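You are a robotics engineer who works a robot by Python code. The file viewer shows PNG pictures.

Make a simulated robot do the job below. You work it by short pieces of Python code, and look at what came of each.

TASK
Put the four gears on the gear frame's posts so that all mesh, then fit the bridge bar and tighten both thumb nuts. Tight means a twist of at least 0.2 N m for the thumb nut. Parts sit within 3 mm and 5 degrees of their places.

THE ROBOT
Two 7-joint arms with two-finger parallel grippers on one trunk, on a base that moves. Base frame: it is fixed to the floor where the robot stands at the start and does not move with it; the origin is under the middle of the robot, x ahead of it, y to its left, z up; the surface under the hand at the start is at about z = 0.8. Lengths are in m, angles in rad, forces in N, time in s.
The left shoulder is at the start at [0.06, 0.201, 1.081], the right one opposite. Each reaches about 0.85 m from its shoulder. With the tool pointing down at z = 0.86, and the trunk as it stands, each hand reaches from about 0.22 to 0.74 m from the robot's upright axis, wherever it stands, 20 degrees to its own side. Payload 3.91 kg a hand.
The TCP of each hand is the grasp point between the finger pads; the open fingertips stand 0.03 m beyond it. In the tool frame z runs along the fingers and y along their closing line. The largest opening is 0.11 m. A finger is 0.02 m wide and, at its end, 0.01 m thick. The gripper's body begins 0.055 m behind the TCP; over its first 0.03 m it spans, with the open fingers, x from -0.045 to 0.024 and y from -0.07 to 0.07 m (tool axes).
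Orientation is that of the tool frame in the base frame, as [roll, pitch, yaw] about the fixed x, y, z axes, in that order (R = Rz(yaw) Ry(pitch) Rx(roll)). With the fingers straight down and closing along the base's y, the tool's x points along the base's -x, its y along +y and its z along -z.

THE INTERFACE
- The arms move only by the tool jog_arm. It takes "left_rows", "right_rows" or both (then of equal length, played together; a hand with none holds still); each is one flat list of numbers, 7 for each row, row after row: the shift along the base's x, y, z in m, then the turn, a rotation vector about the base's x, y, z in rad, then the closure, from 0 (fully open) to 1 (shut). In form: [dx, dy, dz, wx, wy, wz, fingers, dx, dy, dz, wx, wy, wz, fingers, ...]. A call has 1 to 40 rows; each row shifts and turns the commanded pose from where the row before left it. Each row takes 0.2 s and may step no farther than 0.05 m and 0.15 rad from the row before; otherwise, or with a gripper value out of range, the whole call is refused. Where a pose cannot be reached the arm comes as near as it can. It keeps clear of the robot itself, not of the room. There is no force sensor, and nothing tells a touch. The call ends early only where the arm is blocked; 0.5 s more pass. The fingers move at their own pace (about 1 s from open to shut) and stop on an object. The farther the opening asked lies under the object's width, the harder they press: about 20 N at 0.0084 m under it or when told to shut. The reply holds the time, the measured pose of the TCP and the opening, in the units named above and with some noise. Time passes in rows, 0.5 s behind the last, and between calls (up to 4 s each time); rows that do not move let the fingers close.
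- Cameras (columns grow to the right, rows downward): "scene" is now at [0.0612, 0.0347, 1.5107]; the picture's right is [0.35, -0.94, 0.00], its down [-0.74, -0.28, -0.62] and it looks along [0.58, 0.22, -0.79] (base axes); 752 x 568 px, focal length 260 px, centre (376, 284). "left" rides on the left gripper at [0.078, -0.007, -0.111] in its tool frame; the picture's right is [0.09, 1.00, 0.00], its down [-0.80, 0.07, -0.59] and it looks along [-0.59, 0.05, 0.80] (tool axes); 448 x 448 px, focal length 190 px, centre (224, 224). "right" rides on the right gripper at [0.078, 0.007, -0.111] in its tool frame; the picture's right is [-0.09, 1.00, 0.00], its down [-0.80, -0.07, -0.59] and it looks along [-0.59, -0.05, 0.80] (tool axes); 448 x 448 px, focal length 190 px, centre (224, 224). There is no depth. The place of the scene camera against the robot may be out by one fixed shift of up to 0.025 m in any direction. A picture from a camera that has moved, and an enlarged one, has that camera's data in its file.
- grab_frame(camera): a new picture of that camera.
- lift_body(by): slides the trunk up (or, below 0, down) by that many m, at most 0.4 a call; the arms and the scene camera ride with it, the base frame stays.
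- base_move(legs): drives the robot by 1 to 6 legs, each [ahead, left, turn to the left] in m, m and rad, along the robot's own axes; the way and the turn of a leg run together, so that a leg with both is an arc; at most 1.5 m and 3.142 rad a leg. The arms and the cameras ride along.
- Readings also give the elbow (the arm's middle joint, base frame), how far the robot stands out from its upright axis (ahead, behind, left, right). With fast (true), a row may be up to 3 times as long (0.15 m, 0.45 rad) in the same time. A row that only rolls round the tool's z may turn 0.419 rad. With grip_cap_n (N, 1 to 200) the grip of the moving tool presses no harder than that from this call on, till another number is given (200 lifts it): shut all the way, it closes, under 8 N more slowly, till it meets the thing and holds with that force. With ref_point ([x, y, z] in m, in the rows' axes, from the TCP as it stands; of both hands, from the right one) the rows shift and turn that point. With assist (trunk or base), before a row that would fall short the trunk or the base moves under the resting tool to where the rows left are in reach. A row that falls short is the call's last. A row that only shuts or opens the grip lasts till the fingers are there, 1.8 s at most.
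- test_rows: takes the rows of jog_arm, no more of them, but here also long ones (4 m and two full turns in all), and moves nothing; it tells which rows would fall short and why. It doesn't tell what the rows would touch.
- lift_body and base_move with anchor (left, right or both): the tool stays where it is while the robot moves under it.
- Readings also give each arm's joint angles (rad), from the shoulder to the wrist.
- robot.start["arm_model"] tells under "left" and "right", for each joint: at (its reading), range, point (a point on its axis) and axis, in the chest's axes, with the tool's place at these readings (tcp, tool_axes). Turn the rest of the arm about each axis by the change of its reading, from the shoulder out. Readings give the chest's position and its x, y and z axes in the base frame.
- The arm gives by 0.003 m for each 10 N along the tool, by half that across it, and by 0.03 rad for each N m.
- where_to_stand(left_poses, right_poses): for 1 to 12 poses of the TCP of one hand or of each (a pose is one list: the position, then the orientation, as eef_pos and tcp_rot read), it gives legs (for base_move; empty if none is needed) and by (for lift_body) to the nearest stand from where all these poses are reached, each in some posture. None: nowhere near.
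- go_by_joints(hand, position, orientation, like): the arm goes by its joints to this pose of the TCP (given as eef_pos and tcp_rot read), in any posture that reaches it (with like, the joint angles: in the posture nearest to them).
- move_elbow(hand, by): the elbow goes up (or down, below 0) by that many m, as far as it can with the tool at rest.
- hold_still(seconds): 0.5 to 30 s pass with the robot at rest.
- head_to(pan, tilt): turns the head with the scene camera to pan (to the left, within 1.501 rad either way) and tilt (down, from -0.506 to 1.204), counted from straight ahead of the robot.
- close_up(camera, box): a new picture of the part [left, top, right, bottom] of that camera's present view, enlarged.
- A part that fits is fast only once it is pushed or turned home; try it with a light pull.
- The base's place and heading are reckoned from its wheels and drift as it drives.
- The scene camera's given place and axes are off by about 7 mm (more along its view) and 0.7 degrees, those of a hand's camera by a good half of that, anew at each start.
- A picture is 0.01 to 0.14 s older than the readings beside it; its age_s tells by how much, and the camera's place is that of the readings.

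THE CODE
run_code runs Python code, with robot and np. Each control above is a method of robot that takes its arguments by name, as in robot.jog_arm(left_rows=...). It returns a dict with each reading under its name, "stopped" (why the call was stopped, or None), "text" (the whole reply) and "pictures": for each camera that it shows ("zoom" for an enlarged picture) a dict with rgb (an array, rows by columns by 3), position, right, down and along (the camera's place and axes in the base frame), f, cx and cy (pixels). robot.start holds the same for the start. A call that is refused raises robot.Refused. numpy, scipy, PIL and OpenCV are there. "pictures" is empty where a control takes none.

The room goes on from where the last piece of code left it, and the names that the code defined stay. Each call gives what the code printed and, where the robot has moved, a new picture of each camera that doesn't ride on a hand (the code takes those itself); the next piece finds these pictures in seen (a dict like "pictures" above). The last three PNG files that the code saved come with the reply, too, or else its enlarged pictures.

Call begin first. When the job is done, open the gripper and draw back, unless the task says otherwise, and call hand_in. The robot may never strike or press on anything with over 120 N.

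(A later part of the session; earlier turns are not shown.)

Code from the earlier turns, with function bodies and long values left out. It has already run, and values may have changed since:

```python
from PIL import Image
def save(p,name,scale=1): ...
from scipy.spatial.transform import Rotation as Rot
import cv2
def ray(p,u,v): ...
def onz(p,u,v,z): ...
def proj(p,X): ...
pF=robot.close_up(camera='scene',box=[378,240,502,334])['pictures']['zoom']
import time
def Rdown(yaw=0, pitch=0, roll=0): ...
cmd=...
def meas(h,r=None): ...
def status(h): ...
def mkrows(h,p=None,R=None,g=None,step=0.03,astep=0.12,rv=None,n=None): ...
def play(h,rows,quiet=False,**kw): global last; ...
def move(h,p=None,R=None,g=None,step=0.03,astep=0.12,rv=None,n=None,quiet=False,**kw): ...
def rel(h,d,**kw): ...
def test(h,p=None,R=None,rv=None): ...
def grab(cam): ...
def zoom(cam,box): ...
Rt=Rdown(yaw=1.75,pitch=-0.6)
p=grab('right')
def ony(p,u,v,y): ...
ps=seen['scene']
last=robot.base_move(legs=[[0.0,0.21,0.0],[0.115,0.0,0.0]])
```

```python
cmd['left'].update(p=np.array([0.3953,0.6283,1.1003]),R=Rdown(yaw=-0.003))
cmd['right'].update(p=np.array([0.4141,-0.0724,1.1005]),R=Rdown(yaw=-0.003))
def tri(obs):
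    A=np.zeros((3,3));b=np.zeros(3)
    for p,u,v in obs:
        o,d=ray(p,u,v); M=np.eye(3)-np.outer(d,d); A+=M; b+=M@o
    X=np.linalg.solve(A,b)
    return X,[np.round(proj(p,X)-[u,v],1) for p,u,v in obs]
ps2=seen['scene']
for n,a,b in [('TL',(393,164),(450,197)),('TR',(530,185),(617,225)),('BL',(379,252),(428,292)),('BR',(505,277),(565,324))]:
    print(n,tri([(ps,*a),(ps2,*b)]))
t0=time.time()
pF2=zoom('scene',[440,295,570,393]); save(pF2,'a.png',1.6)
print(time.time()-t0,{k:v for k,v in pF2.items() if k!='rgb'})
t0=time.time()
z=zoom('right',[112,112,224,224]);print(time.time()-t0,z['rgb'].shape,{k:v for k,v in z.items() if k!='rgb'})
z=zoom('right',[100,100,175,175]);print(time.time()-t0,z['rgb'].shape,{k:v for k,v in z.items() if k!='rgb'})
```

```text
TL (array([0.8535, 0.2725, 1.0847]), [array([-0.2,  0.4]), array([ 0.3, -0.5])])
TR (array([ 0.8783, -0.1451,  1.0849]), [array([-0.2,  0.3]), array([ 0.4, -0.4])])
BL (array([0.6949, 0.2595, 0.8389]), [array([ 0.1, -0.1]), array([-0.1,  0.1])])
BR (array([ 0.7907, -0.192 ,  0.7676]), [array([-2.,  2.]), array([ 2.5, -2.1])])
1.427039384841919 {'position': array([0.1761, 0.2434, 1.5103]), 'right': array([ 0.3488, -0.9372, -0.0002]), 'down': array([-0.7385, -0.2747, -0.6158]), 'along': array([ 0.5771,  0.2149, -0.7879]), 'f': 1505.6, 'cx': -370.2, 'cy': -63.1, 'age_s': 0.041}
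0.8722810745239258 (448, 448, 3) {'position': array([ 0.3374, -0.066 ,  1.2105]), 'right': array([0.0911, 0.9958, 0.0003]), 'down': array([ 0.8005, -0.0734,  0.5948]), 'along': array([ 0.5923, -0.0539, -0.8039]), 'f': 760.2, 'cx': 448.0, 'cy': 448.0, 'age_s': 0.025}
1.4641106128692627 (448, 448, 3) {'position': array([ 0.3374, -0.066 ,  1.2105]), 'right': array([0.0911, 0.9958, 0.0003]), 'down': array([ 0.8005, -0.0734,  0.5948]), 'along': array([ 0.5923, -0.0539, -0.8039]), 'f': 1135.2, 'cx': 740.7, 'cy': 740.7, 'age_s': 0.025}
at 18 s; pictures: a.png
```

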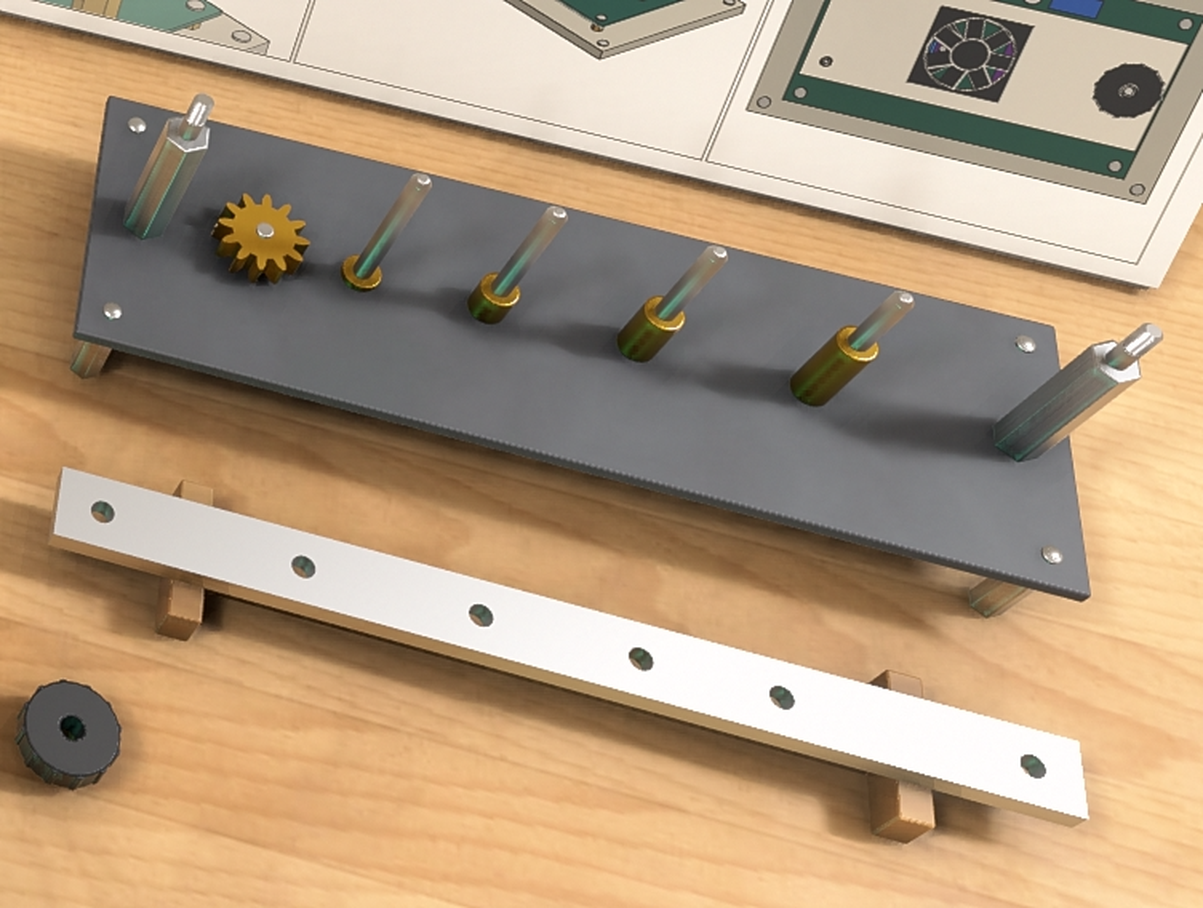

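```python
A=dict(SL=(220,157),pin=(304,297),P1=(417,228),P2=(534,254),P3=(672,285),P4=(832,321),SR=(1035,337),scrL=(161,367),scrR=(977,561),h1=(134,532),h2=(309,576),h3=(462,614),h4=(599,648),h5=(721,679),h6=(936,733),nut=(85,705))
B=dict(SL=(204,100),pin=(265,230),P1=(423,179),P2=(559,212),P3=(719,252),P4=(906,298),SR=(1154,330),scrL=(112,311),scrR=(1052,554),h1=(102,511),h2=(303,566),h3=(481,615),h4=(641,659),h5=(782,697),h6=(1033,766),nut=(72,727))
rough={}
for k in A:
    X,e=tri([(pF,A[k][0]/1.6,A[k][1]/1.6),(pF2,B[k][0]/1.6,B[k][1]/1.6)]); rough[k]=X; print(k,X,e)
for seq in (['SL','pin','P1','P2','P3','P4','SR'],['h6','h5','h4','h3','h2','h1']):
    print([round(1000*np.linalg.norm((rough[a]-rough[b])[:2]),1) for a,b in zip(seq,seq[1:])])
```

```text
SL [0.6146 0.1612 0.9284] [array([-1.2,  1.4]), array([ 1.5, -1.7])]
pin [0.6171 0.1282 0.8705] [array([-1.4,  1.6]), array([ 1.6, -1.8])]
P1 [0.6197 0.0959 0.9146] [array([-1.3,  1.5]), array([ 1.6, -1.8])]
P2 [0.6221 0.0583 0.9143] [array([-1.3,  1.5]), array([ 1.6, -1.8])]
P3 [0.6249 0.0148 0.9137] [array([-1.5,  1.7]), array([ 1.8, -2. ])]
P4 [ 0.628  -0.0347  0.9133] [array([-1.5,  1.7]), array([ 1.9, -2. ])]
SR [ 0.632  -0.0921  0.9251] [array([-1.5,  1.7]), array([ 1.9, -1.9])]
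scrL [0.5793 0.1657 0.8607] [array([-1.4,  1.4]), array([ 1.6, -1.7])]
scrR [ 0.5989 -0.1001  0.8549] [array([-1.6,  1.8]), array([ 2., -2.])]
h1 [0.5211 0.1551 0.8475] [array([-1.4,  1.4]), array([ 1.6, -1.7])]
h2 [0.5255 0.0975 0.8456] [array([-1.5,  1.5]), array([ 1.7, -1.8])]
h3 [0.5284 0.0481 0.8457] [array([-1.5,  1.6]), array([ 1.8, -1.9])]
h4 [0.5309 0.0048 0.8458] [array([-1.6,  1.7]), array([ 1.9, -2. ])]
h5 [ 0.5343 -0.0333  0.8439] [array([-1.5,  1.6]), array([ 1.8, -1.9])]
h6 [ 0.5387 -0.0988  0.8428] [array([-1.6,  1.7]), array([ 1.9, -2. ])]
nut [0.459  0.1501 0.8385] [array([-1.5,  1.5]), array([ 1.7, -1.8])]
[np.float64(33.2), np.float64(32.4), np.float64(37.7), np.float64(43.6), np.float64(49.6), np.float64(57.5)]
[np.float64(65.7), np.float64(38.2), np.float64(43.4), np.float64(49.5), np.float64(57.8)]
at 18 s; pictures: none, as the robot has not moved
```

```python
def mosaic(cam,x0=0,y0=28,nx=4,ny=2,k=4):
    s=448//k
    rows=[];first=None
    for j in range(ny):
        row=[]
        for i in range(nx):
            z=zoom(cam,[x0+i*s,y0+j*s,x0+(i+1)*s,y0+(j+1)*s])
            if first is None: first=z
            row.append(z['rgb'])
        rows.append(np.hstack(row))
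    p=dict(first); p['rgb']=np.vstack(rows)
    p['cam']=cam
    if cam in cmd:
        p['cmd_p']=cmd[cam]['p'].copy(); p['cmd_R']=cmd[cam]['R']
        p['tcp_p'],p['tcp_R']=meas(cam); p['q']=list(last[cam+'_joint angles']); p['w']=last[cam+'_gripper_width']
    return p
def settle(t=0.6):
    global last
    last=robot.hold_still(seconds=t); return last
views=[]
poses=[([0.60,0.03,1.02],0,0,0),([0.64,0.05,0.99],0,0.0,0),([0.56,0.10,1.0],0.8,0,0),([0.58,0.12,1.0],1.57,0,0)]
for P,y,pi_,ro in poses:
    move('right',p=P,R=Rdown(y,pi_,ro)); settle()
    views.append(mosaic('right'))
save(views[1],'a.png',0.8); save(views[2],'b.png',0.8); save(views[3],'c.png',0.8)
```

```text
right cmd [0.6  0.03 1.02] err mm [-2.3 -0.1 -1.3] rot err mrad [-1. -2. -7.] w 0.1102 q [-0.361, 0.522, -0.272, 1.623, -0.244, 1.065, 0.248] stop None
right cmd [0.64 0.05 0.99] err mm [ 0.4 -0.2 -0.5] rot err mrad [-2.  0. -6.] w 0.1102 q [-0.335, 0.681, -0.253, 1.485, -0.218, 1.049, 0.251] stop None
right cmd [0.56 0.1  1.  ] err mm [-0.5 -0.   0. ] rot err mrad [ 1. -2. -1.] w 0.1102 q [-0.372, 0.527, -0.065, 1.766, -0.363, 0.986, -0.265] stop None
right cmd [0.58 0.12 1.  ] err mm [ 0.3 -0.6 -0.1] rot err mrad [-2. -3.  2.] w 0.1102 q [-0.271, 0.602, 0.115, 1.667, -0.456, 1.054, -0.941] stop None
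at 28 s; pictures: scene, a.png, b.png, c.png
```

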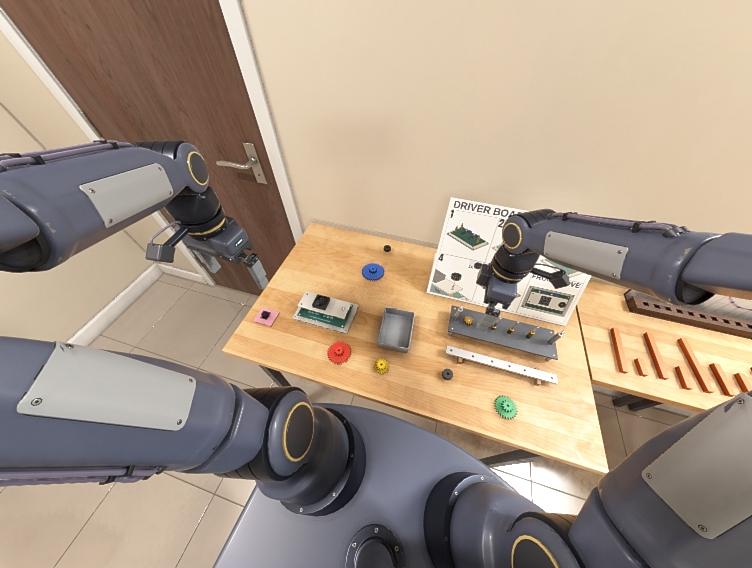

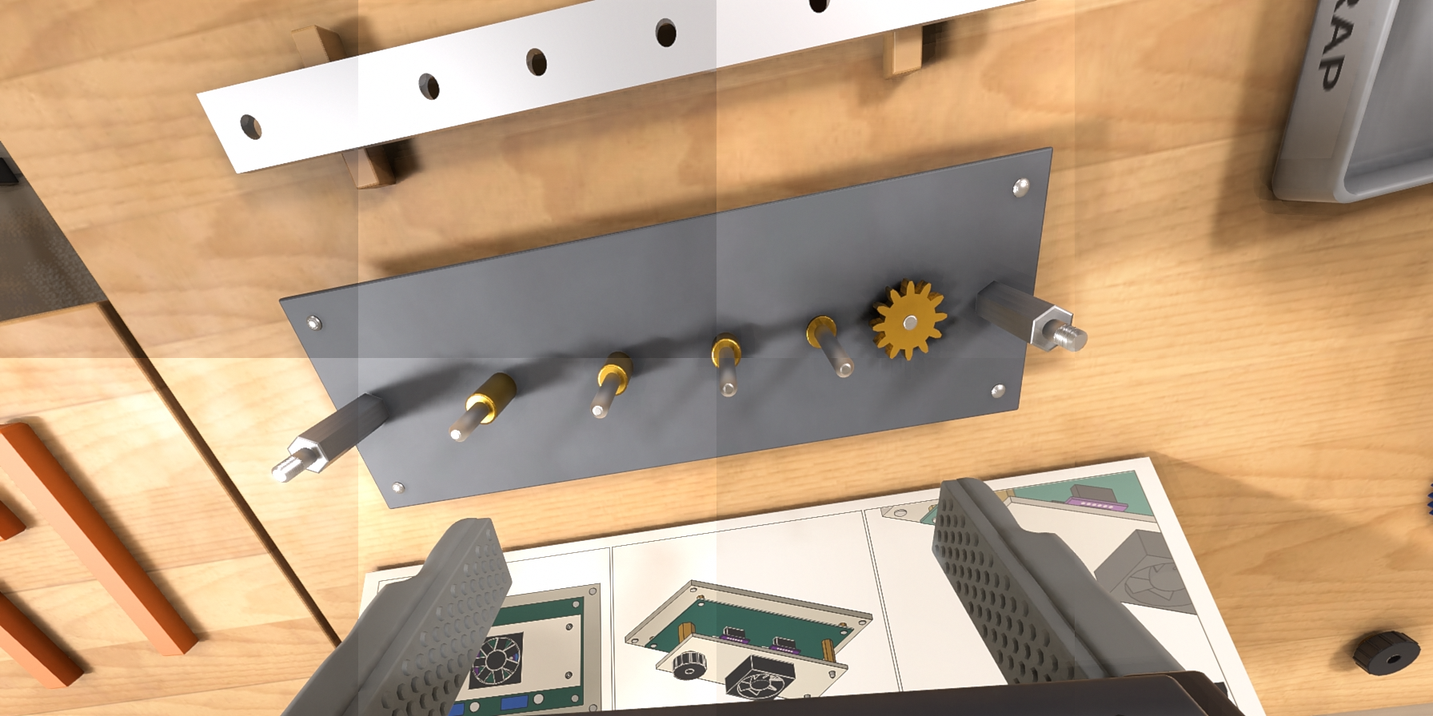

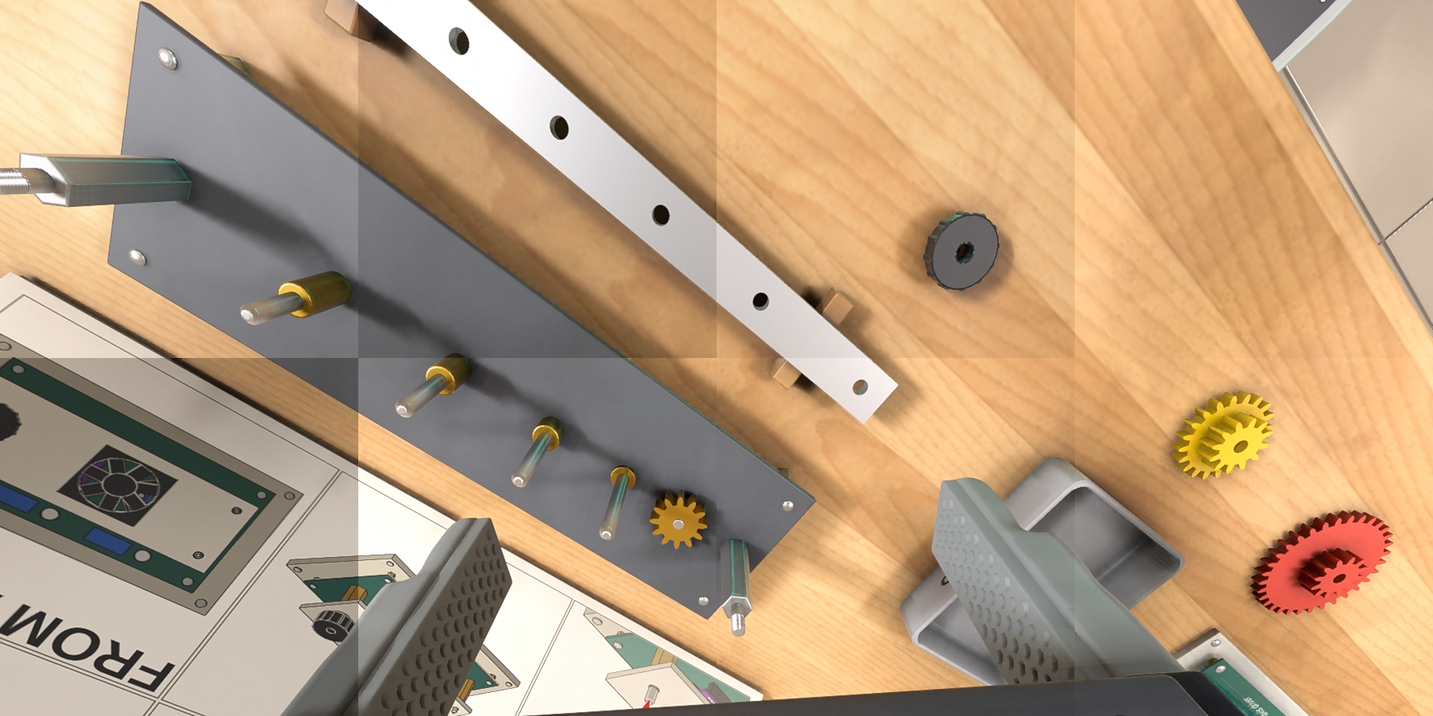

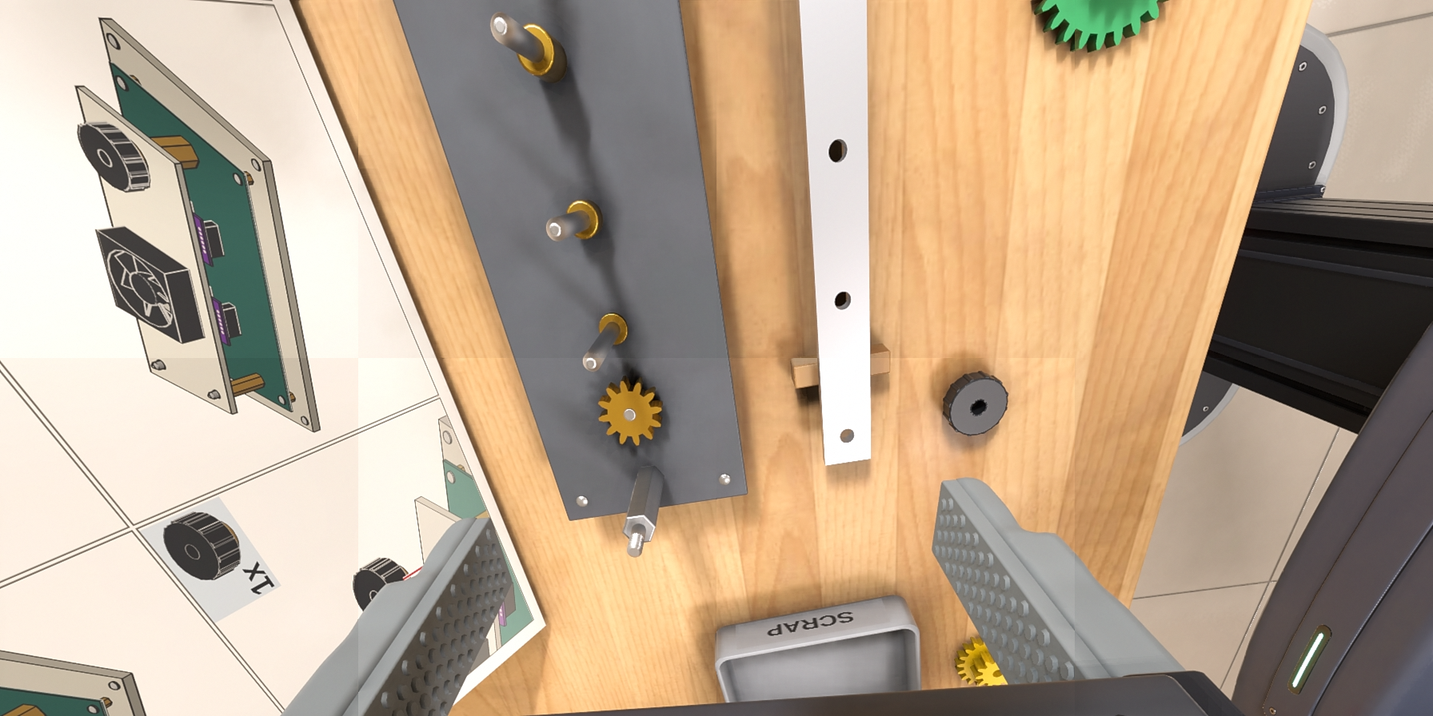

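```python
poses=[([0.57,0.04,1.02],1.57,0.3,0),([0.55,0.06,1.0],2.4,0,0),([0.52,0.05,1.0],3.1,0,0),([0.56,0.04,1.02],1.57,-0.3,0.25),([0.56,0.04,1.02],0.6,-0.35,0),([0.55,0.04,1.02],0,0.3,0.25),([0.58,0.04,1.03],0,0,-0.3),([0.58,-0.02,1.0],-0.8,0,0),([0.57,-0.04,1.02],-1.57,0,0)]
for P,y,pi_,ro in poses:
    move('right',p=P,R=Rdown(y,pi_,ro)); settle()
    views.append(mosaic('right'))
def sheet(ims,name,w=700,cols=2):
    ims=[cv2.resize(np.asarray(i),(w,int(w*i.shape[0]/i.shape[1])),interpolation=cv2.INTER_AREA) for i in ims]
    H=max(i.shape[0] for i in ims)
    ims=[np.pad(i,((0,H-i.shape[0]),(0,0),(0,0))) for i in ims]
    while len(ims)%cols: ims.append(np.zeros_like(ims[0]))
    Image.fromarray(np.vstack([np.hstack(ims[i:i+cols]) for i in range(0,len(ims),cols)])).save(name)
sheet([v['rgb'] for v in views[4:]],'a.png',w=600,cols=3)
def camR(p): 
    M=np.array([p['right'],p['down'],p['along']]).T
    return Rot.from_matrix(M)
for v in views:
    print(v['tcp_R'].inv().apply(v['position']-v['tcp_p'])*1000,(v['tcp_R'].inv()*camR(v)).as_rotvec(),'|',v['cmd_R'].inv().apply(v['position']-v['cmd_p'])*1000)
```

```text
right cmd [0.57 0.04 1.02] err mm [-0.4 -1.   0.5] rot err mrad [-1.  2. -2.] w 0.1102 q [-0.323, 0.534, 0.003, 1.709, -0.658, 1.22, -0.909] stop None
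right cmd [0.55 0.06 1.  ] err mm [-0.  -0.2 -0.4] rot err mrad [ 1. -2. -2.] w 0.1102 q [-0.054, 0.464, 0.237, 1.829, -0.524, 1.023, -1.815] stop None
right cmd [0.52 0.05 1.  ] err mm [ 1.1 -1.6 -0.6] rot err mrad [-4.  2. -2.] w 0.1102 q [0.072, 0.4, 0.374, 1.937, -0.574, 1.016, -2.464] stop None
right cmd [0.56 0.04 1.02] err mm [-0.1 -0.8 -1.3] rot err mrad [ 1. -2. -3.] w 0.1102 q [0.091, 0.276, 0.169, 1.974, -0.182, 0.654, -1.379] stop None
right cmd [0.56 0.04 1.02] err mm [ 0.  -1.5 -0.2] rot err mrad [ 0.  0. -7.] w 0.1102 q [-0.169, 0.267, -0.063, 2.0, -0.267, 0.618, -0.339] stop None
right cmd [0.55 0.04 1.02] err mm [ 1.  -0.4  0.2] rot err mrad [-5.  2. -4.] w 0.1102 q [-0.466, 0.639, -0.279, 1.567, -0.346, 1.414, 0.356] stop None
right cmd [0.58 0.04 1.03] err mm [ 1.1 -0.6  0.9] rot err mrad [-3. -1. -6.] w 0.1102 q [-0.176, 0.426, -0.157, 1.689, 0.016, 1.028, 0.024] stop None
right cmd [ 0.58 -0.02  1.  ] err mm [ 2.2 -0.3 -0.3] rot err mrad [-3. -0. -6.] w 0.1102 q [-0.382, 0.492, -0.456, 1.716, -0.171, 0.974, 0.876] stop None
right cmd [ 0.57 -0.04  1.02] err mm [ 1.8  0.1 -0.7] rot err mrad [  0.   8. -11.] w 0.1102 q [-0.497, 0.461, -0.648, 1.712, -0.091, 1.026, 1.531] stop None
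[  76.915     5.5253 -111.8573] [-0.4808 -0.5264  1.596 ] | [  79.3    6.3 -110.9]
[  80.6067    7.0813 -111.6465] [-0.4789 -0.5242  1.5986] | [  80.7    7.5 -111.1]
[  78.9928    6.2876 -109.8102] [-0.4843 -0.5264  1.5956] | [  79.1767    6.7429 -109.7   ]
[  78.2283    6.2837 -110.9167] [-0.4805 -0.5243  1.5969] | [  79.0054    6.7371 -110.9   ]
[  77.9052    6.3042 -110.2383] [-0.4809 -0.5255  1.5957] | [  79.0288    5.9658 -109.9564]
[  78.0779    8.074  -111.313 ] [-0.4821 -0.5268  1.5994] | [  78.2643    8.4559 -110.9   ]
[  78.7466    8.7769 -111.1269] [-0.4795 -0.5272  1.598 ] | [  78.5564    9.3417 -110.9   ]
[  78.5563    6.5207 -112.3007] [-0.4803 -0.5256  1.598 ] | [  79.6446    6.8299 -111.5457]
[  79.5755    7.1864 -108.9901] [-0.483  -0.5282  1.5961] | [  80.4519    5.9322 -109.1013]
[  77.8771    7.169  -111.0575] [-0.4813 -0.5264  1.5961] | [  77.0188    7.2546 -111.4411]
[  77.7881    4.9348 -110.1505] [-0.4821 -0.5278  1.597 ] | [  77.1       4.9894 -110.8777]
[  79.3806    7.1783 -110.4837] [-0.4817 -0.5267  1.5979] | [  77.9201    8.9041 -110.2   ]
[  76.9462    6.9081 -111.4557] [-0.4821 -0.5266  1.5964] | [  76.9922    9.8613 -111.2   ]
at 51 s; pictures: scene, a.png
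```

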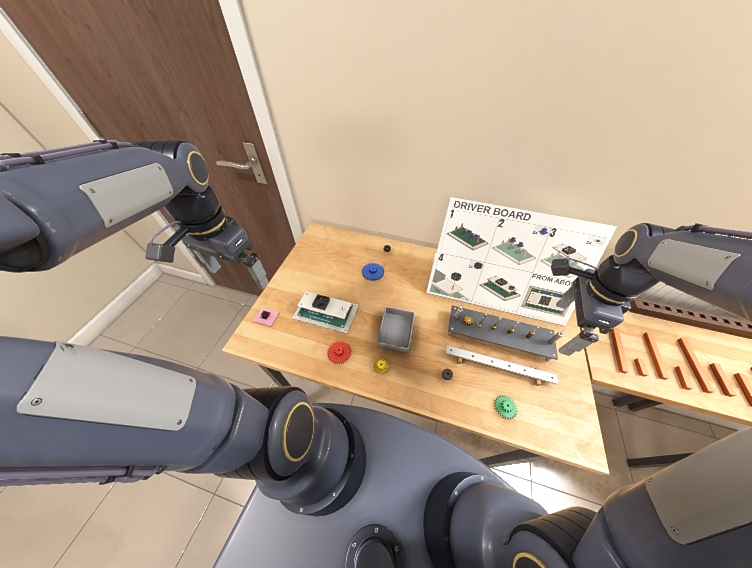

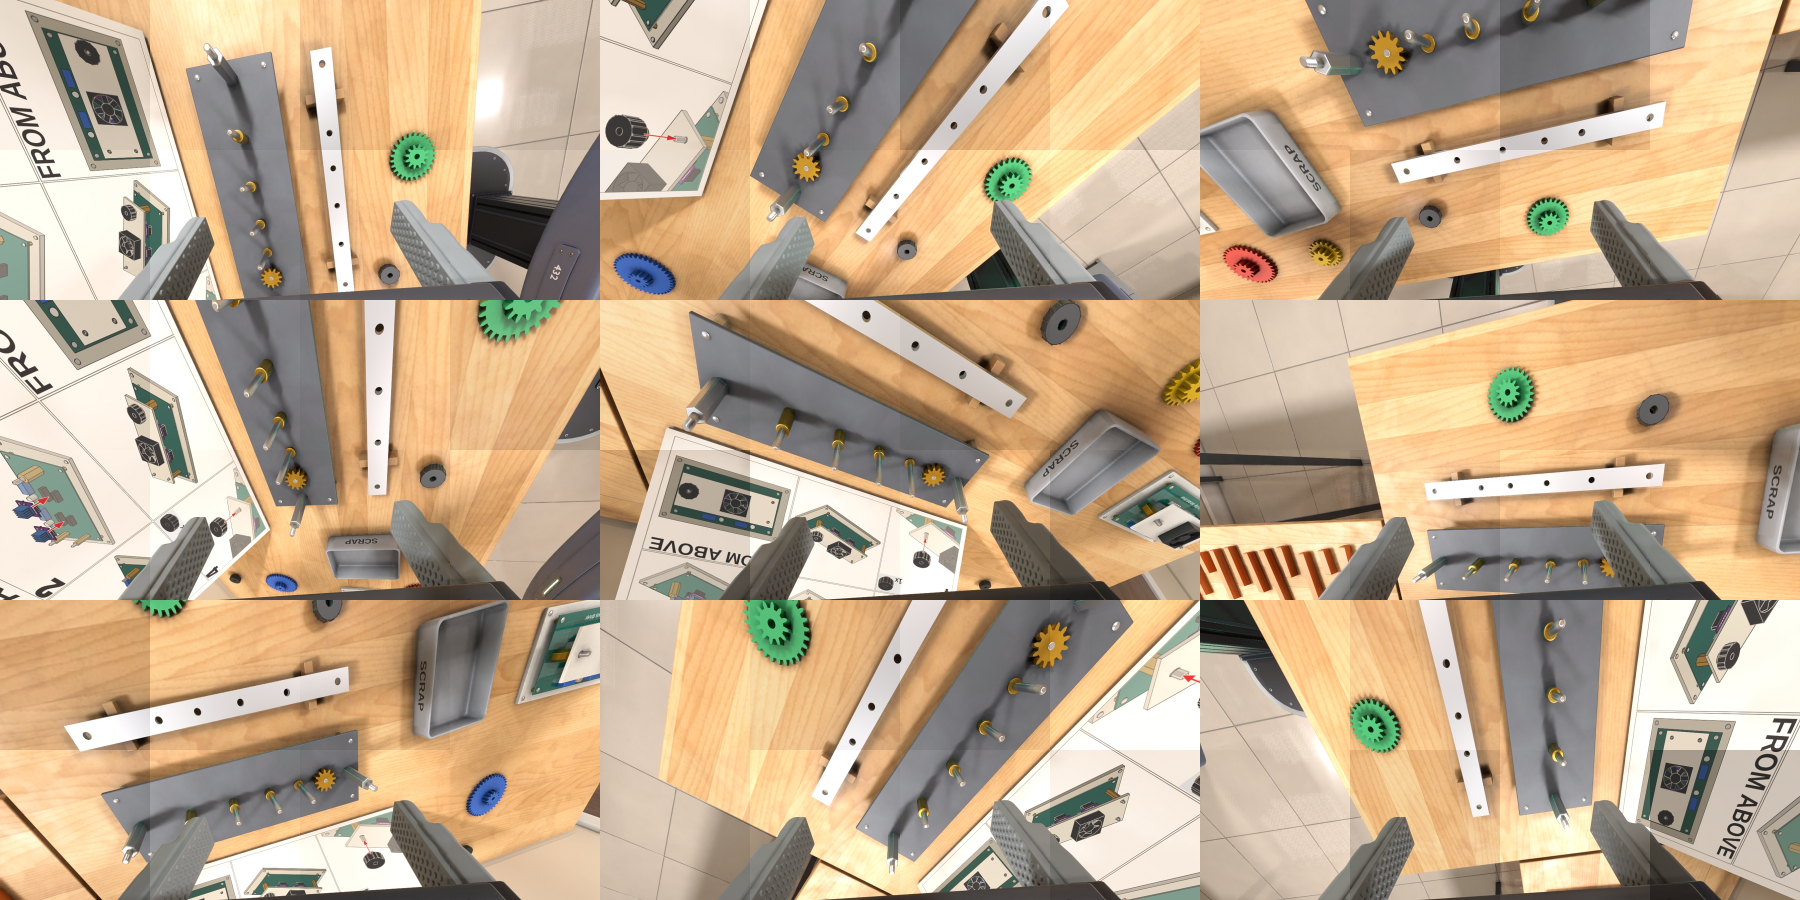

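```python
from scipy.optimize import least_squares
def fingermask(p):
    m=np.full(p['rgb'].shape[:2],255,np.uint8)
    s=1/0.8
    for poly in ([(270,720),(400,570),(445,510),(500,508),(520,585),(440,720)],[(935,470),(990,470),(1070,530),(1180,660),(1250,720),(1010,720),(922,555)],[(480,720),(480,708),(1210,660),(1260,720)]):
        cv2.fillPoly(m,[(np.array(poly)*s).astype(np.int32)],0)
    return m
def normimg(g,s=12):
    g=g.astype(np.float32)
    h=g-cv2.GaussianBlur(g,(0,0),s)
    sd=np.sqrt(cv2.GaussianBlur(h*h,(0,0),s*1.5))+1.5
    return h/sd
def tilenorm(p):
    g=cv2.cvtColor(p['rgb'],cv2.COLOR_RGB2GRAY)
    o=np.zeros(g.shape,np.float32)
    for j in range(0,g.shape[0],448):
        for i in range(0,g.shape[1],448):
            o[j:j+448,i:i+448]=normimg(cv2.GaussianBlur(g[j:j+448,i:i+448].astype(np.float32),(0,0),0.8))
    return o
def ortho(p,img,x0,x1,y0,y1,z,res,interp=cv2.INTER_LINEAR):
    # picture as seen from above: up = +x, left = +y
    xs=x1-(np.arange(int(round((x1-x0)/res)))+0.5)*res; ys=y1-(np.arange(int(round((y1-y0)/res)))+0.5)*res
    X=np.stack(np.broadcast_arrays(xs[:,None],ys[None,:],z),-1)
    uv=proj(p,X)-0.5
    bad=((X-p['position'])@p['along'])<0.01
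    uv[bad]=-100
    return cv2.remap(img,uv[...,0].astype(np.float32),uv[...,1].astype(np.float32),interp)
sift=cv2.SIFT_create(6000,contrastThreshold=0.03)
def feats(p,reg,z=0.8,res=0.0004,mask=None):
    n=tilenorm(p)
    o=ortho(p,n,*reg,z,res); m=ortho(p,fingermask(p) if mask is None else mask,*reg,z,res)
    m=cv2.erode((m>250).astype(np.uint8)*255,np.ones((15,15),np.uint8))
    o8=np.clip(128+o*45,0,255).astype(np.uint8)
    k,d=sift.detectAndCompute(o8,m)
    xy=np.array([[reg[1]-(q.pt[1]+0.5)*res,reg[3]-(q.pt[0]+0.5)*res,z] for q in k])
    return dict(X=xy,uv=proj(p,xy),d=d,o=o,m=m)
reg=(0.36,0.76,-0.22,0.36)
F=[feats(v,reg) for v in views]
bf=cv2.BFMatcher()
def match(a,b,gate=0.015,thr=0.0005):
    mm=bf.knnMatch(a['d'],b['d'],k=2)
    ij=np.array([(m.queryIdx,m.trainIdx) for m,n in mm if m.distance<0.85*n.distance])
    if len(ij)<8: return None
    ij=ij[np.linalg.norm(a['X'][ij[:,0]]-b['X'][ij[:,1]],axis=1)<gate]
    if len(ij)<12: return None
    H,inl=cv2.findHomography(a['X'][ij[:,0],:2]*1000,b['X'][ij[:,1],:2]*1000,cv2.RANSAC,thr*1000)
    if H is None or inl.sum()<12: return None
    return ij[inl.ravel()>0]
M={}
for i in range(len(F)):
    for j in range(i+1,len(F)):
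        m=match(F[i],F[j])
        if m is not None: M[i,j]=m
print([len(f['X']) for f in F]); print({k:len(v) for k,v in M.items()})
sheet([np.dstack([np.clip(128+F[i]['o']*45,0,255).astype(np.uint8)]*3) for i in (0,2,4,6)],'a.png',w=800)
```

```text
[5261, 5031, 4837, 4289, 4007, 5437, 5553, 3836, 4044, 5474, 5300, 3654, 3681]
{(0, 1): 1050, (0, 2): 462, (0, 3): 520, (0, 4): 339, (0, 5): 784, (0, 6): 769, (0, 7): 276, (0, 8): 266, (0, 9): 703, (0, 10): 1275, (0, 11): 483, (0, 12): 386, (1, 2): 162, (1, 3): 374, (1, 4): 194, (1, 5): 555, (1, 6): 586, (1, 7): 97, (1, 8): 143, (1, 9): 281, (1, 10): 685, (1, 11): 126, (1, 12): 156, (2, 3): 851, (2, 4): 153, (2, 5): 337, (2, 6): 484, (2, 7): 661, (2, 8): 743, (2, 9): 1014, (2, 10): 781, (2, 11): 137, (2, 12): 246, (3, 4): 185, (3, 5): 714, (3, 6): 672, (3, 7): 867, (3, 8): 244, (3, 9): 842, (3, 10): 586, (3, 11): 152, (3, 12): 471, (4, 5): 803, (4, 6): 574, (4, 7): 141, (4, 8): 162, (4, 9): 720, (4, 10): 565, (4, 11): 774, (4, 12): 784, (5, 6): 1066, (5, 7): 382, (5, 8): 86, (5, 9): 984, (5, 10): 615, (5, 11): 775, (5, 12): 716, (6, 7): 373, (6, 8): 149, (6, 9): 1041, (6, 10): 672, (6, 11): 515, (6, 12): 727, (7, 8): 188, (7, 9): 554, (7, 10): 485, (7, 11): 151, (7, 12): 372, (8, 9): 426, (8, 10): 493, (8, 11): 33, (8, 12): 35, (9, 10): 742, (9, 11): 872, (9, 12): 880, (10, 11): 437, (10, 12): 359, (11, 12): 724}
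at 51 s; pictures: a.png
```

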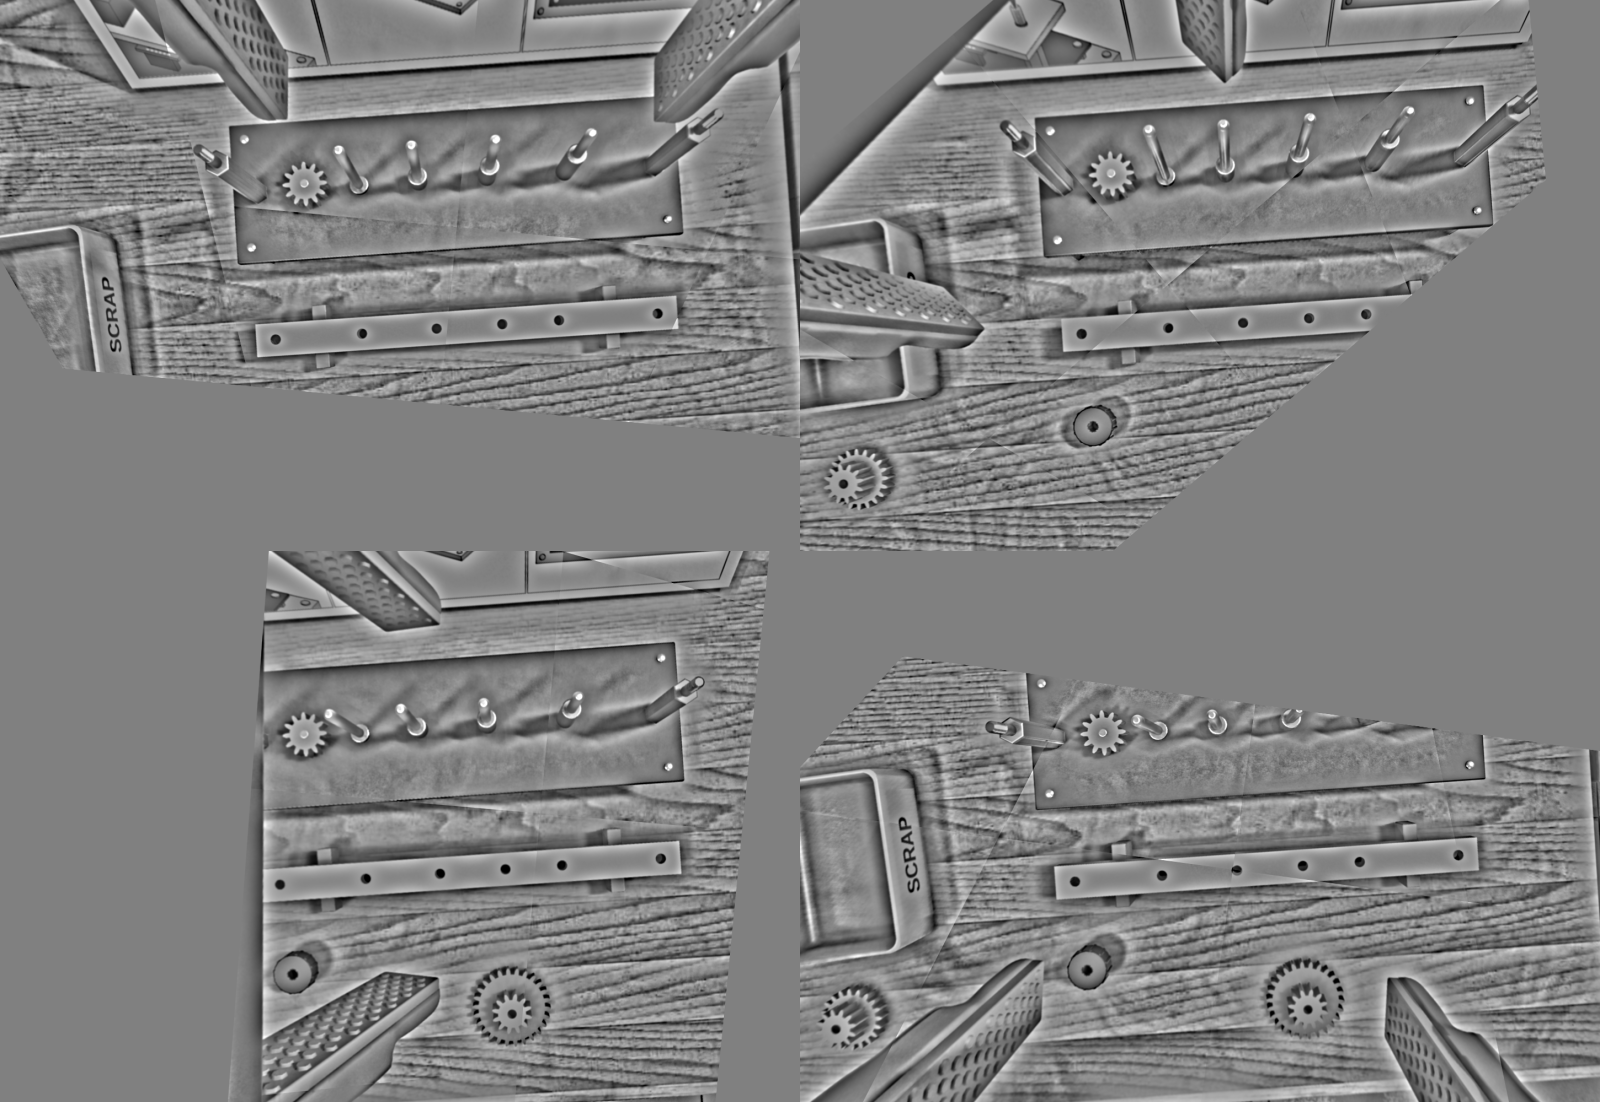

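```python
def nrm(p,uv):
    uv=np.asarray(uv,float)
    return np.stack([(uv[...,0]-p['cx'])/p['f'],(uv[...,1]-p['cy'])/p['f'],np.ones(uv.shape[:-1])],-1)
def withpose(p,pos,R):
    q=dict(p); Mx=R.as_matrix(); q['position']=np.array(pos); q['right']=Mx[:,0]; q['down']=Mx[:,1]; q['along']=Mx[:,2]; return q
nomX={}
nomX['right']=(np.mean([v['tcp_R'].inv().apply(v['position']-v['tcp_p']) for v in views],0),Rot.concatenate([v['tcp_R'].inv()*camR(v) for v in views]).mean())
print(nomX['right'][0],nomX['right'][1].as_matrix().T)
rng=np.random.default_rng(0)
def BA(views,F,M,nom,nmax=80,verbose=True):
    n=len(views)
    data=[]
    for (i,j),m in M.items():
        if len(m)<40: continue
        m=m[rng.permutation(len(m))[:nmax]]
        data.append((i,j,nrm(views[i],F[i]['uv'][m[:,0]]),nrm(views[j],F[j]['uv'][m[:,1]])))
    R0=[camR(v) for v in views]; P0=[np.array(v['position']) for v in views]
    # tool poses that the pictures' data imply
    T2=[(P0[i]-(R0[i]*nom[1].inv()).apply(nom[0]),R0[i]*nom[1].inv()) for i in range(n)]
    def unpack(x):
        P=[P0[i]+x[6*i:6*i+3]*1e-3 for i in range(n)]
        R=[Rot.from_rotvec(x[6*i+3:6*i+6]*1e-3)*R0[i] for i in range(n)]
        e=x[6*n:]
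        return P,R,nom[0]+e[:3]*1e-3,Rot.from_rotvec(e[3:6]*1e-3)*nom[1],0.8+e[6]*1e-3
    def res(x,split=False):
        P,R,xt,xR,zt=unpack(x); Ms=[r.as_matrix() for r in R]
        out=[]
        for i,j,a,b in data:
            da=a@Ms[i].T; db=b@Ms[j].T
            A=P[i][:2]+da[:,:2]*((zt-P[i][2])/da[:,2:3]); B=P[j][:2]+db[:,:2]*((zt-P[j][2])/db[:,2:3])
            out.append(((A-B)/0.0002).ravel())
        o1=np.concatenate(out); o2=[];tools=[]
        for i,v in enumerate(views):
            Rt=R[i]*xR.inv(); Pt=P[i]-Rt.apply(xt); tools.append((Pt,Rt))
            o2.append(np.r_[(v['tcp_p']-Pt)/0.0007,(v['tcp_R']*Rt.inv()).as_rotvec()/0.002,(T2[i][0]-Pt)/0.0007,(T2[i][1]*Rt.inv()).as_rotvec()/0.002])
        o3=np.r_[x[6*n:6*n+3]/4,x[6*n+3:6*n+6]/8]
        if split: return o1,np.array(o2),tools
        o1=np.sign(o1)*np.sqrt(2*(np.sqrt(1+o1**2)-1))
        return np.r_[o1,np.concatenate(o2),o3]
    s=least_squares(res,np.zeros(6*n+7),method='trf',diff_step=None,max_nfev=30)
    P,R,xt,xR,zt=unpack(s.x); o1,o2,tools=res(s.x,True)
    cov=np.linalg.inv(s.jac.T@s.jac)
    print('rms mm',o1.std()*0.2,'extr',s.x[6*n:],'sd',np.sqrt(np.diag(cov))[6*n:])
    if verbose:
        for i,v in enumerate(views):
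            print(i,'read',(o2[i,:3]*0.7).round(1),(o2[i,3:6]*2).round(0),'pic',(o2[i,6:9]*0.7).round(1),(o2[i,9:]*2).round(0),'true-cmd',((tools[i][0]-v['cmd_p'])*1000).round(1),((tools[i][1]*v['cmd_R'].inv()).as_rotvec()*1000).round(0))
    return [withpose(v,P[i],R[i]) for i,v in enumerate(views)],(xt,xR),zt,tools
t0=time.time()
V,XR,ZT,tools=BA(views,F,M,nomX['right']); print(time.time()-t0,XR[0],ZT)
```

```text
[ 0.0784  0.0068 -0.1109] [[-0.0882  0.9961  0.0003]
 [-0.8011 -0.0707 -0.5943]
 [-0.592  -0.0526  0.8042]]
rms mm 0.14253213683801919 extr [-6.3556 -0.9959  7.5705 -2.5437 -7.3808 -0.9025 11.4713] sd [0.2093 0.1726 0.7372 0.4076 0.4111 1.6607 1.0402]
0 read [-1.1  0.5 -0.4] [-0. -0. -1.] pic [ 0.4 -0.8  0.5] [-1. -0. -0.] true-cmd [-1.1 -0.3 -0.4] [-1. -2. -6.]
1 read [ 3.7  1.3 -1.3] [-0. -1. -0.] pic [ 1.2  1.5 -0.8] [ 0.  2. -1.] true-cmd [-3.5 -1.4  1. ] [-0. -2. -6.]
2 read [-1.  3. -0.] [-2.  1. -1.] pic [-1.   2.6 -0.9] [0. 0. 1.] true-cmd [ 0.9 -3.2 -0.1] [ 1. -2. -4.]
3 read [ 1.3  2.1 -0.5] [ 1. -1. -1.] pic [ 1.7  2.1 -0.6] [-0. -1. -0.] true-cmd [-1.2 -2.9  0.5] [-1. -1. -3.]
4 read [ 0.8 -1.6  1.5] [-1. -0. -1.] pic [ 1.2 -1.3  0.7] [-1.  0.  0.] true-cmd [-0.8  0.3 -1.5] [-0.  4. -1.]
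5 read [ 1.3  0.8 -0.7] [ 0. -0.  1.] pic [ 0.2  0.2 -0.2] [-0.  1. -1.] true-cmd [-1.1 -0.9  0.3] [ 1. -1. -5.]
6 read [-0.9  1.5 -0.7] [-0.  0.  2.] pic [-0.6 -0.2 -0.5] [ 1. -0.  0.] true-cmd [ 0.5 -2.1  0.6] [-3.  2. -6.]
7 read [-0.2 -1.2 -0.7] [1. 0. 1.] pic [-0.2 -1.9  0.5] [0. 1. 0.] true-cmd [ 0.3  0.4 -0.3] [ 0.  0. -3.]
8 read [-1.3 -1.8  0.4] [-1.  2.  1.] pic [-1.7 -1.6 -1.5] [-0. -0.  1.] true-cmd [ 1.4  0.1 -0.6] [ 1. -1. -3.]
9 read [-2.6  0.3  1.8] [ 1. -1. -1.] pic [-2.   0.7  1.7] [ 1. -0. -0.] true-cmd [ 3.4 -0.7 -1.6] [-4.  1. -2.]
10 read [-1.2  0.7  2.1] [ 0. -0.  1.] pic [-0.4 -0.9  1. ] [-0. -1.  0.] true-cmd [ 2.2 -1.4 -1.3] [-3. -2. -4.]
11 read [ 0.6 -1.7 -0.6] [ 0.  0. -1.] pic [ 0.2 -0.8 -0.9] [ 0. -0. -1.] true-cmd [1.4 1.5 0.4] [-1. -0. -4.]
12 read [ 0.6 -0.9 -0.3] [0. 1. 0.] pic [ 0.8 -2.5  0.3] [-0.  0.  1.] true-cmd [1.  1.  0.1] [-0.  7. -7.]
7.658441066741943 [ 0.0721  0.0058 -0.1033] 0.8114712564931208
at 51 s; pictures: none, as the robot has not moved
```

```python
def BA(views,F,M,nom,nmax=80,verbose=True):
    n=len(views)
    data=[]
    for (i,j),m in M.items():
        if len(m)<40: continue
        m=m[rng.permutation(len(m))[:nmax]]
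        data.append((i,j,nrm(views[i],F[i]['uv'][m[:,0]]),nrm(views[j],F[j]['uv'][m[:,1]])))
    R0=[camR(v) for v in views]; P0=[np.array(v['position']) for v in views]
    T2=[(P0[i]-(R0[i]*nom[1].inv()).apply(nom[0]),R0[i]*nom[1].inv()) for i in range(n)]
    def unpack(x):
        P=[P0[i]+x[6*i:6*i+3]*1e-3 for i in range(n)]
        R=[Rot.from_rotvec(x[6*i+3:6*i+6]*1e-3)*R0[i] for i in range(n)]
        e=x[6*n:]
        return P,R,nom[0]+e[:3]*1e-3,Rot.from_rotvec(e[3:6]*1e-3)*nom[1],0.8+e[6]*1e-3
    def res(x,split=False):
        P,R,xt,xR,zt=unpack(x); Ms=[r.as_matrix() for r in R]
        out=[]
        for i,j,a,b in data:
            da=a@Ms[i].T; db=b@Ms[j].T
            A=P[i][:2]+da[:,:2]*((zt-P[i][2])/da[:,2:3]); B=P[j][:2]+db[:,:2]*((zt-P[j][2])/db[:,2:3])
            out.append(((A-B)/0.0002*0.3/((P[i][2]+P[j][2])/2-zt)).ravel())
        o1=np.concatenate(out); o2=[];tools=[]
        for i,v in enumerate(views):
            Rt=R[i]*xR.inv(); Pt=P[i]-Rt.apply(xt); tools.append((Pt,Rt))
            o2.append(np.r_[(v['tcp_p']-Pt)/0.0007,(v['tcp_R']*Rt.inv()).as_rotvec()/0.001,(T2[i][0]-Pt)/0.0007,(T2[i][1]*Rt.inv()).as_rotvec()/0.001])
        o3=np.r_[x[6*n:6*n+3]/4,x[6*n+3:6*n+6]/8]
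        if split: return o1,np.array(o2),tools
        o1=np.sign(o1)*np.sqrt(2*(np.sqrt(1+o1**2)-1))
        return np.r_[o1,np.concatenate(o2),o3]
    s=least_squares(res,np.zeros(6*n+7),method='trf',max_nfev=40)
    P,R,xt,xR,zt=unpack(s.x); o1,o2,tools=res(s.x,True)
    cov=np.linalg.inv(s.jac.T@s.jac)
    print('rms mm',o1.std()*0.2,'extr',s.x[6*n:],'sd',np.sqrt(np.diag(cov))[6*n:])
    if verbose:
        for i,v in enumerate(views):
            print(i,'read',(o2[i,:3]*0.7).round(1),(o2[i,3:6]).round(0),'pic',(o2[i,6:9]*0.7).round(1),(o2[i,9:]).round(0),'true-cmd',((tools[i][0]-v['cmd_p'])*1000).round(1),((tools[i][1]*v['cmd_R'].inv()).as_rotvec()*1000).round(0))
    return [withpose(v,P[i],R[i]) for i,v in enumerate(views)],(xt,xR),zt,tools
V,XR,ZT,tools=BA(views,F,M,nomX['right'],nmax=120); print(XR[0],ZT)
```

```text
rms mm 0.14024710798144402 extr [-4.25   -0.5817  2.0925 -2.5094 -7.4189 -1.1108 -0.9758] sd [0.2079 0.1611 0.7393 0.2104 0.2147 0.9113 1.055 ]
0 read [-1.3  0.7 -1. ] [-0. -0. -1.] pic [ 0.2 -0.6 -0. ] [-1. -0. -0.] true-cmd [-0.9 -0.5  0.2] [-1. -1. -6.]
1 read [ 1.3  0.3 -0.2] [ 0. -1. -0.] pic [-1.2  0.6  0.4] [ 0.  2. -1.] true-cmd [-1.1 -0.4 -0.1] [-1. -2. -6.]
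2 read [0.4 0.8 0.6] [-2.  1. -1.] pic [ 0.3  0.4 -0.3] [0. 0. 1.] true-cmd [-0.5 -1.  -0.7] [ 1. -2. -4.]
3 read [ 0.1 -0.7  0. ] [ 1. -1. -1.] pic [ 0.5 -0.7 -0.1] [-0. -0. -0.] true-cmd [-0.  -0.1 -0. ] [-1. -1. -3.]
4 read [ 0.1 -0.3  0.4] [ 0. -0. -1.] pic [ 0.5 -0.  -0.4] [-1.  0.  0.] true-cmd [-0.1 -1.  -0.4] [-1.  4. -1.]
5 read [ 0.3  0.7 -0.1] [ 0. -0.  1.] pic [-0.8  0.1  0.4] [ 0.  1. -1.] true-cmd [-0.1 -0.8 -0.3] [ 1. -1. -5.]
6 read [-0.8  0.7 -0.1] [-0.  0.  2.] pic [-0.5 -1.1  0.1] [ 1. -1.  0.] true-cmd [ 0.4 -1.3 -0. ] [-3.  2. -6.]
7 read [-0.2  0.6 -0.6] [1. 0. 1.] pic [-0.2 -0.1  0.6] [ 0.  0. -0.] true-cmd [ 0.3 -1.4 -0.4] [ 0.  0. -3.]
8 read [ 0.4 -1.   0.7] [-1.  2.  1.] pic [-0.1 -0.8 -1.2] [ 0. -1.  1.] true-cmd [-0.3 -0.7 -0.9] [ 1. -1. -3.]
9 read [-0.5 -0.2  0.7] [ 1. -1. -1.] pic [0.1 0.2 0.6] [ 1. -1. -0.] true-cmd [ 1.3 -0.2 -0.5] [-4.  1. -3.]
10 read [-0.3  0.6  1.1] [ 0. -0.  1.] pic [ 0.5 -1.1 -0.1] [-0. -1.  0.] true-cmd [ 1.3 -1.3 -0.3] [-3. -2. -4.]
11 read [ 0.8 -0.2 -0. ] [ 0.  0. -1.] pic [ 0.4  0.7 -0.4] [ 0. -0. -1.] true-cmd [ 1.2  0.  -0.2] [-1. -0. -4.]
12 read [-0.1  1.  -0.9] [ 1.  1. -0.] pic [ 0.1 -0.5 -0.3] [0. 1. 1.] true-cmd [ 1.7 -0.9  0.7] [-1.  7. -7.]
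[ 0.0742  0.0062 -0.1088] 0.7990242326897118
at 51 s; pictures: none, as the robot has not moved
```

```python
for v in V: v['mask']=fingermask(v)
def patch(p,c,half,res=0.0001,img=None):
    return ortho(p,p['rgb'] if img is None else img,c[0]-half,c[0]+half,c[1]-half,c[1]+half,c[2],res)
def visible(p,c,marg=30):
    u,v=proj(p,c); H,W=p['rgb'].shape[:2]
    return marg<u<W-marg and marg<v<H-marg and ('mask' not in p or p['mask'][int(v),int(u)]>0)
def crosshair(im,col=(255,0,0)):
    im=im.copy(); h,w=im.shape[:2]
    cv2.line(im,(w//2,0),(w//2,h),col,1); cv2.line(im,(0,h//2),(w,h//2),col,1); return im
# hand-picked tips in views 1,2,3 (0.8 scale)
pk={'SR':[(1,281,473)],'P4':[(1,457,434),(2,246,314)],'P3':[(1,599,411),(2,402,409),(3,499,25)],'P2':[(1,728,390),(2,518,480),(3,554,230)],'P1':[(1,845,369),(2,606,535),(3,590,363)],'SL':[(1,1079,340),(2,738,630),(3,634,550)],'pin':[(1,909,323),(2,678,524),(3,629,414)],
'scr1':[(1,1021,187),(2,788,506),(3,725,479)],'scr2':[(1,998,391),(2,703,601),(3,582,501)],'scr3':[(1,314,323),(2,168,58)],'scr4':[(1,398,487),(2,137,258)],
'h5':[(1,428,86),(2,458,40)],'h4':[(1,536,61),(2,559,127)],'h3':[(1,665,32),(2,661,215),(3,837,150)],'h2':[(2,760,301),(3,842,300)],'h1':[(2,860,387),(3,847,435)],'nut':[(2,965,252),(3,978,407)]}
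G={}
for k,o in pk.items():
    if len(o)>1:
        G[k],e=tri([(V[i],u/0.8,v/0.8) for i,u,v in o]); print(k,G[k],e)
G['SR']=onz(V[1],281/0.8,473/0.8,G['SL'][2]); print(G['SR'])
rows=[]
for k in ['SL','pin','P1','P2','P3','P4','SR']:
    ims=[crosshair(patch(v,G[k],0.006,0.0001)) if visible(v,G[k]) else np.zeros((120,120,3),np.uint8) for v in V]
    rows.append(np.hstack(ims))
Image.fromarray(np.vstack(rows)).save('a.png')
```

```text
P4 [ 0.6285 -0.039   0.8923] [array([-1.5,  0.6]), array([2.1, 0.7])]
P3 [0.6262 0.0106 0.8901] [array([-1.2,  1. ]), array([1. , 0.2]), array([0.8, 0.7])]
P2 [0.6232 0.055  0.8902] [array([0.1, 0.2]), array([0.8, 0.6]), array([-0. , -1.6])]
P1 [0.6199 0.0931 0.8919] [array([-0.1,  1.2]), array([0.3, 0.1]), array([ 0.9, -0.4])]
SL [0.6152 0.1595 0.9029] [array([-3.4,  1.6]), array([1.1, 0.9]), array([1. , 0.4])]
pin [0.6179 0.1251 0.8452] [array([0.1, 0.7]), array([ 0.1, -0. ]), array([ 0.4, -0.2])]
scr1 [0.5796 0.1625 0.8355] [array([-0.5,  0.7]), array([ 0. , -0.1]), array([0.4, 0.3])]
scr2 [0.6496 0.1672 0.8357] [array([-0.5,  0.6]), array([0.3, 0.2]), array([ 0.4, -0.2])]
scr3 [ 0.598  -0.1052  0.8353] [array([ 0.1, -0. ]), array([-0.1, -0.1])]
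scr4 [ 0.6661 -0.0983  0.8392] [array([-0.6,  0.3]), array([1. , 0.3])]
h5 [ 0.5332 -0.0384  0.8239] [array([-0.3,  0.1]), array([0.3, 0.2])]
h4 [ 0.5305 -0.0003  0.8241] [array([-0.3,  0.1]), array([0.2, 0.2])]
h3 [0.5276 0.0434 0.8218] [array([0.5, 1.9]), array([-0.3, -0.4]), array([1.2, 0.1])]
h2 [0.5244 0.0935 0.8213] [array([0.2, 0.3]), array([ 0. , -0.4])]
h1 [0.5202 0.1515 0.8217] [array([-0.1, -0.1]), array([-0. ,  0.2])]
nut [0.4562 0.1472 0.8116] [array([0., 0.]), array([ 0., -0.])]
[ 0.6325 -0.0973  0.9029]
at 51 s; pictures: a.png
```

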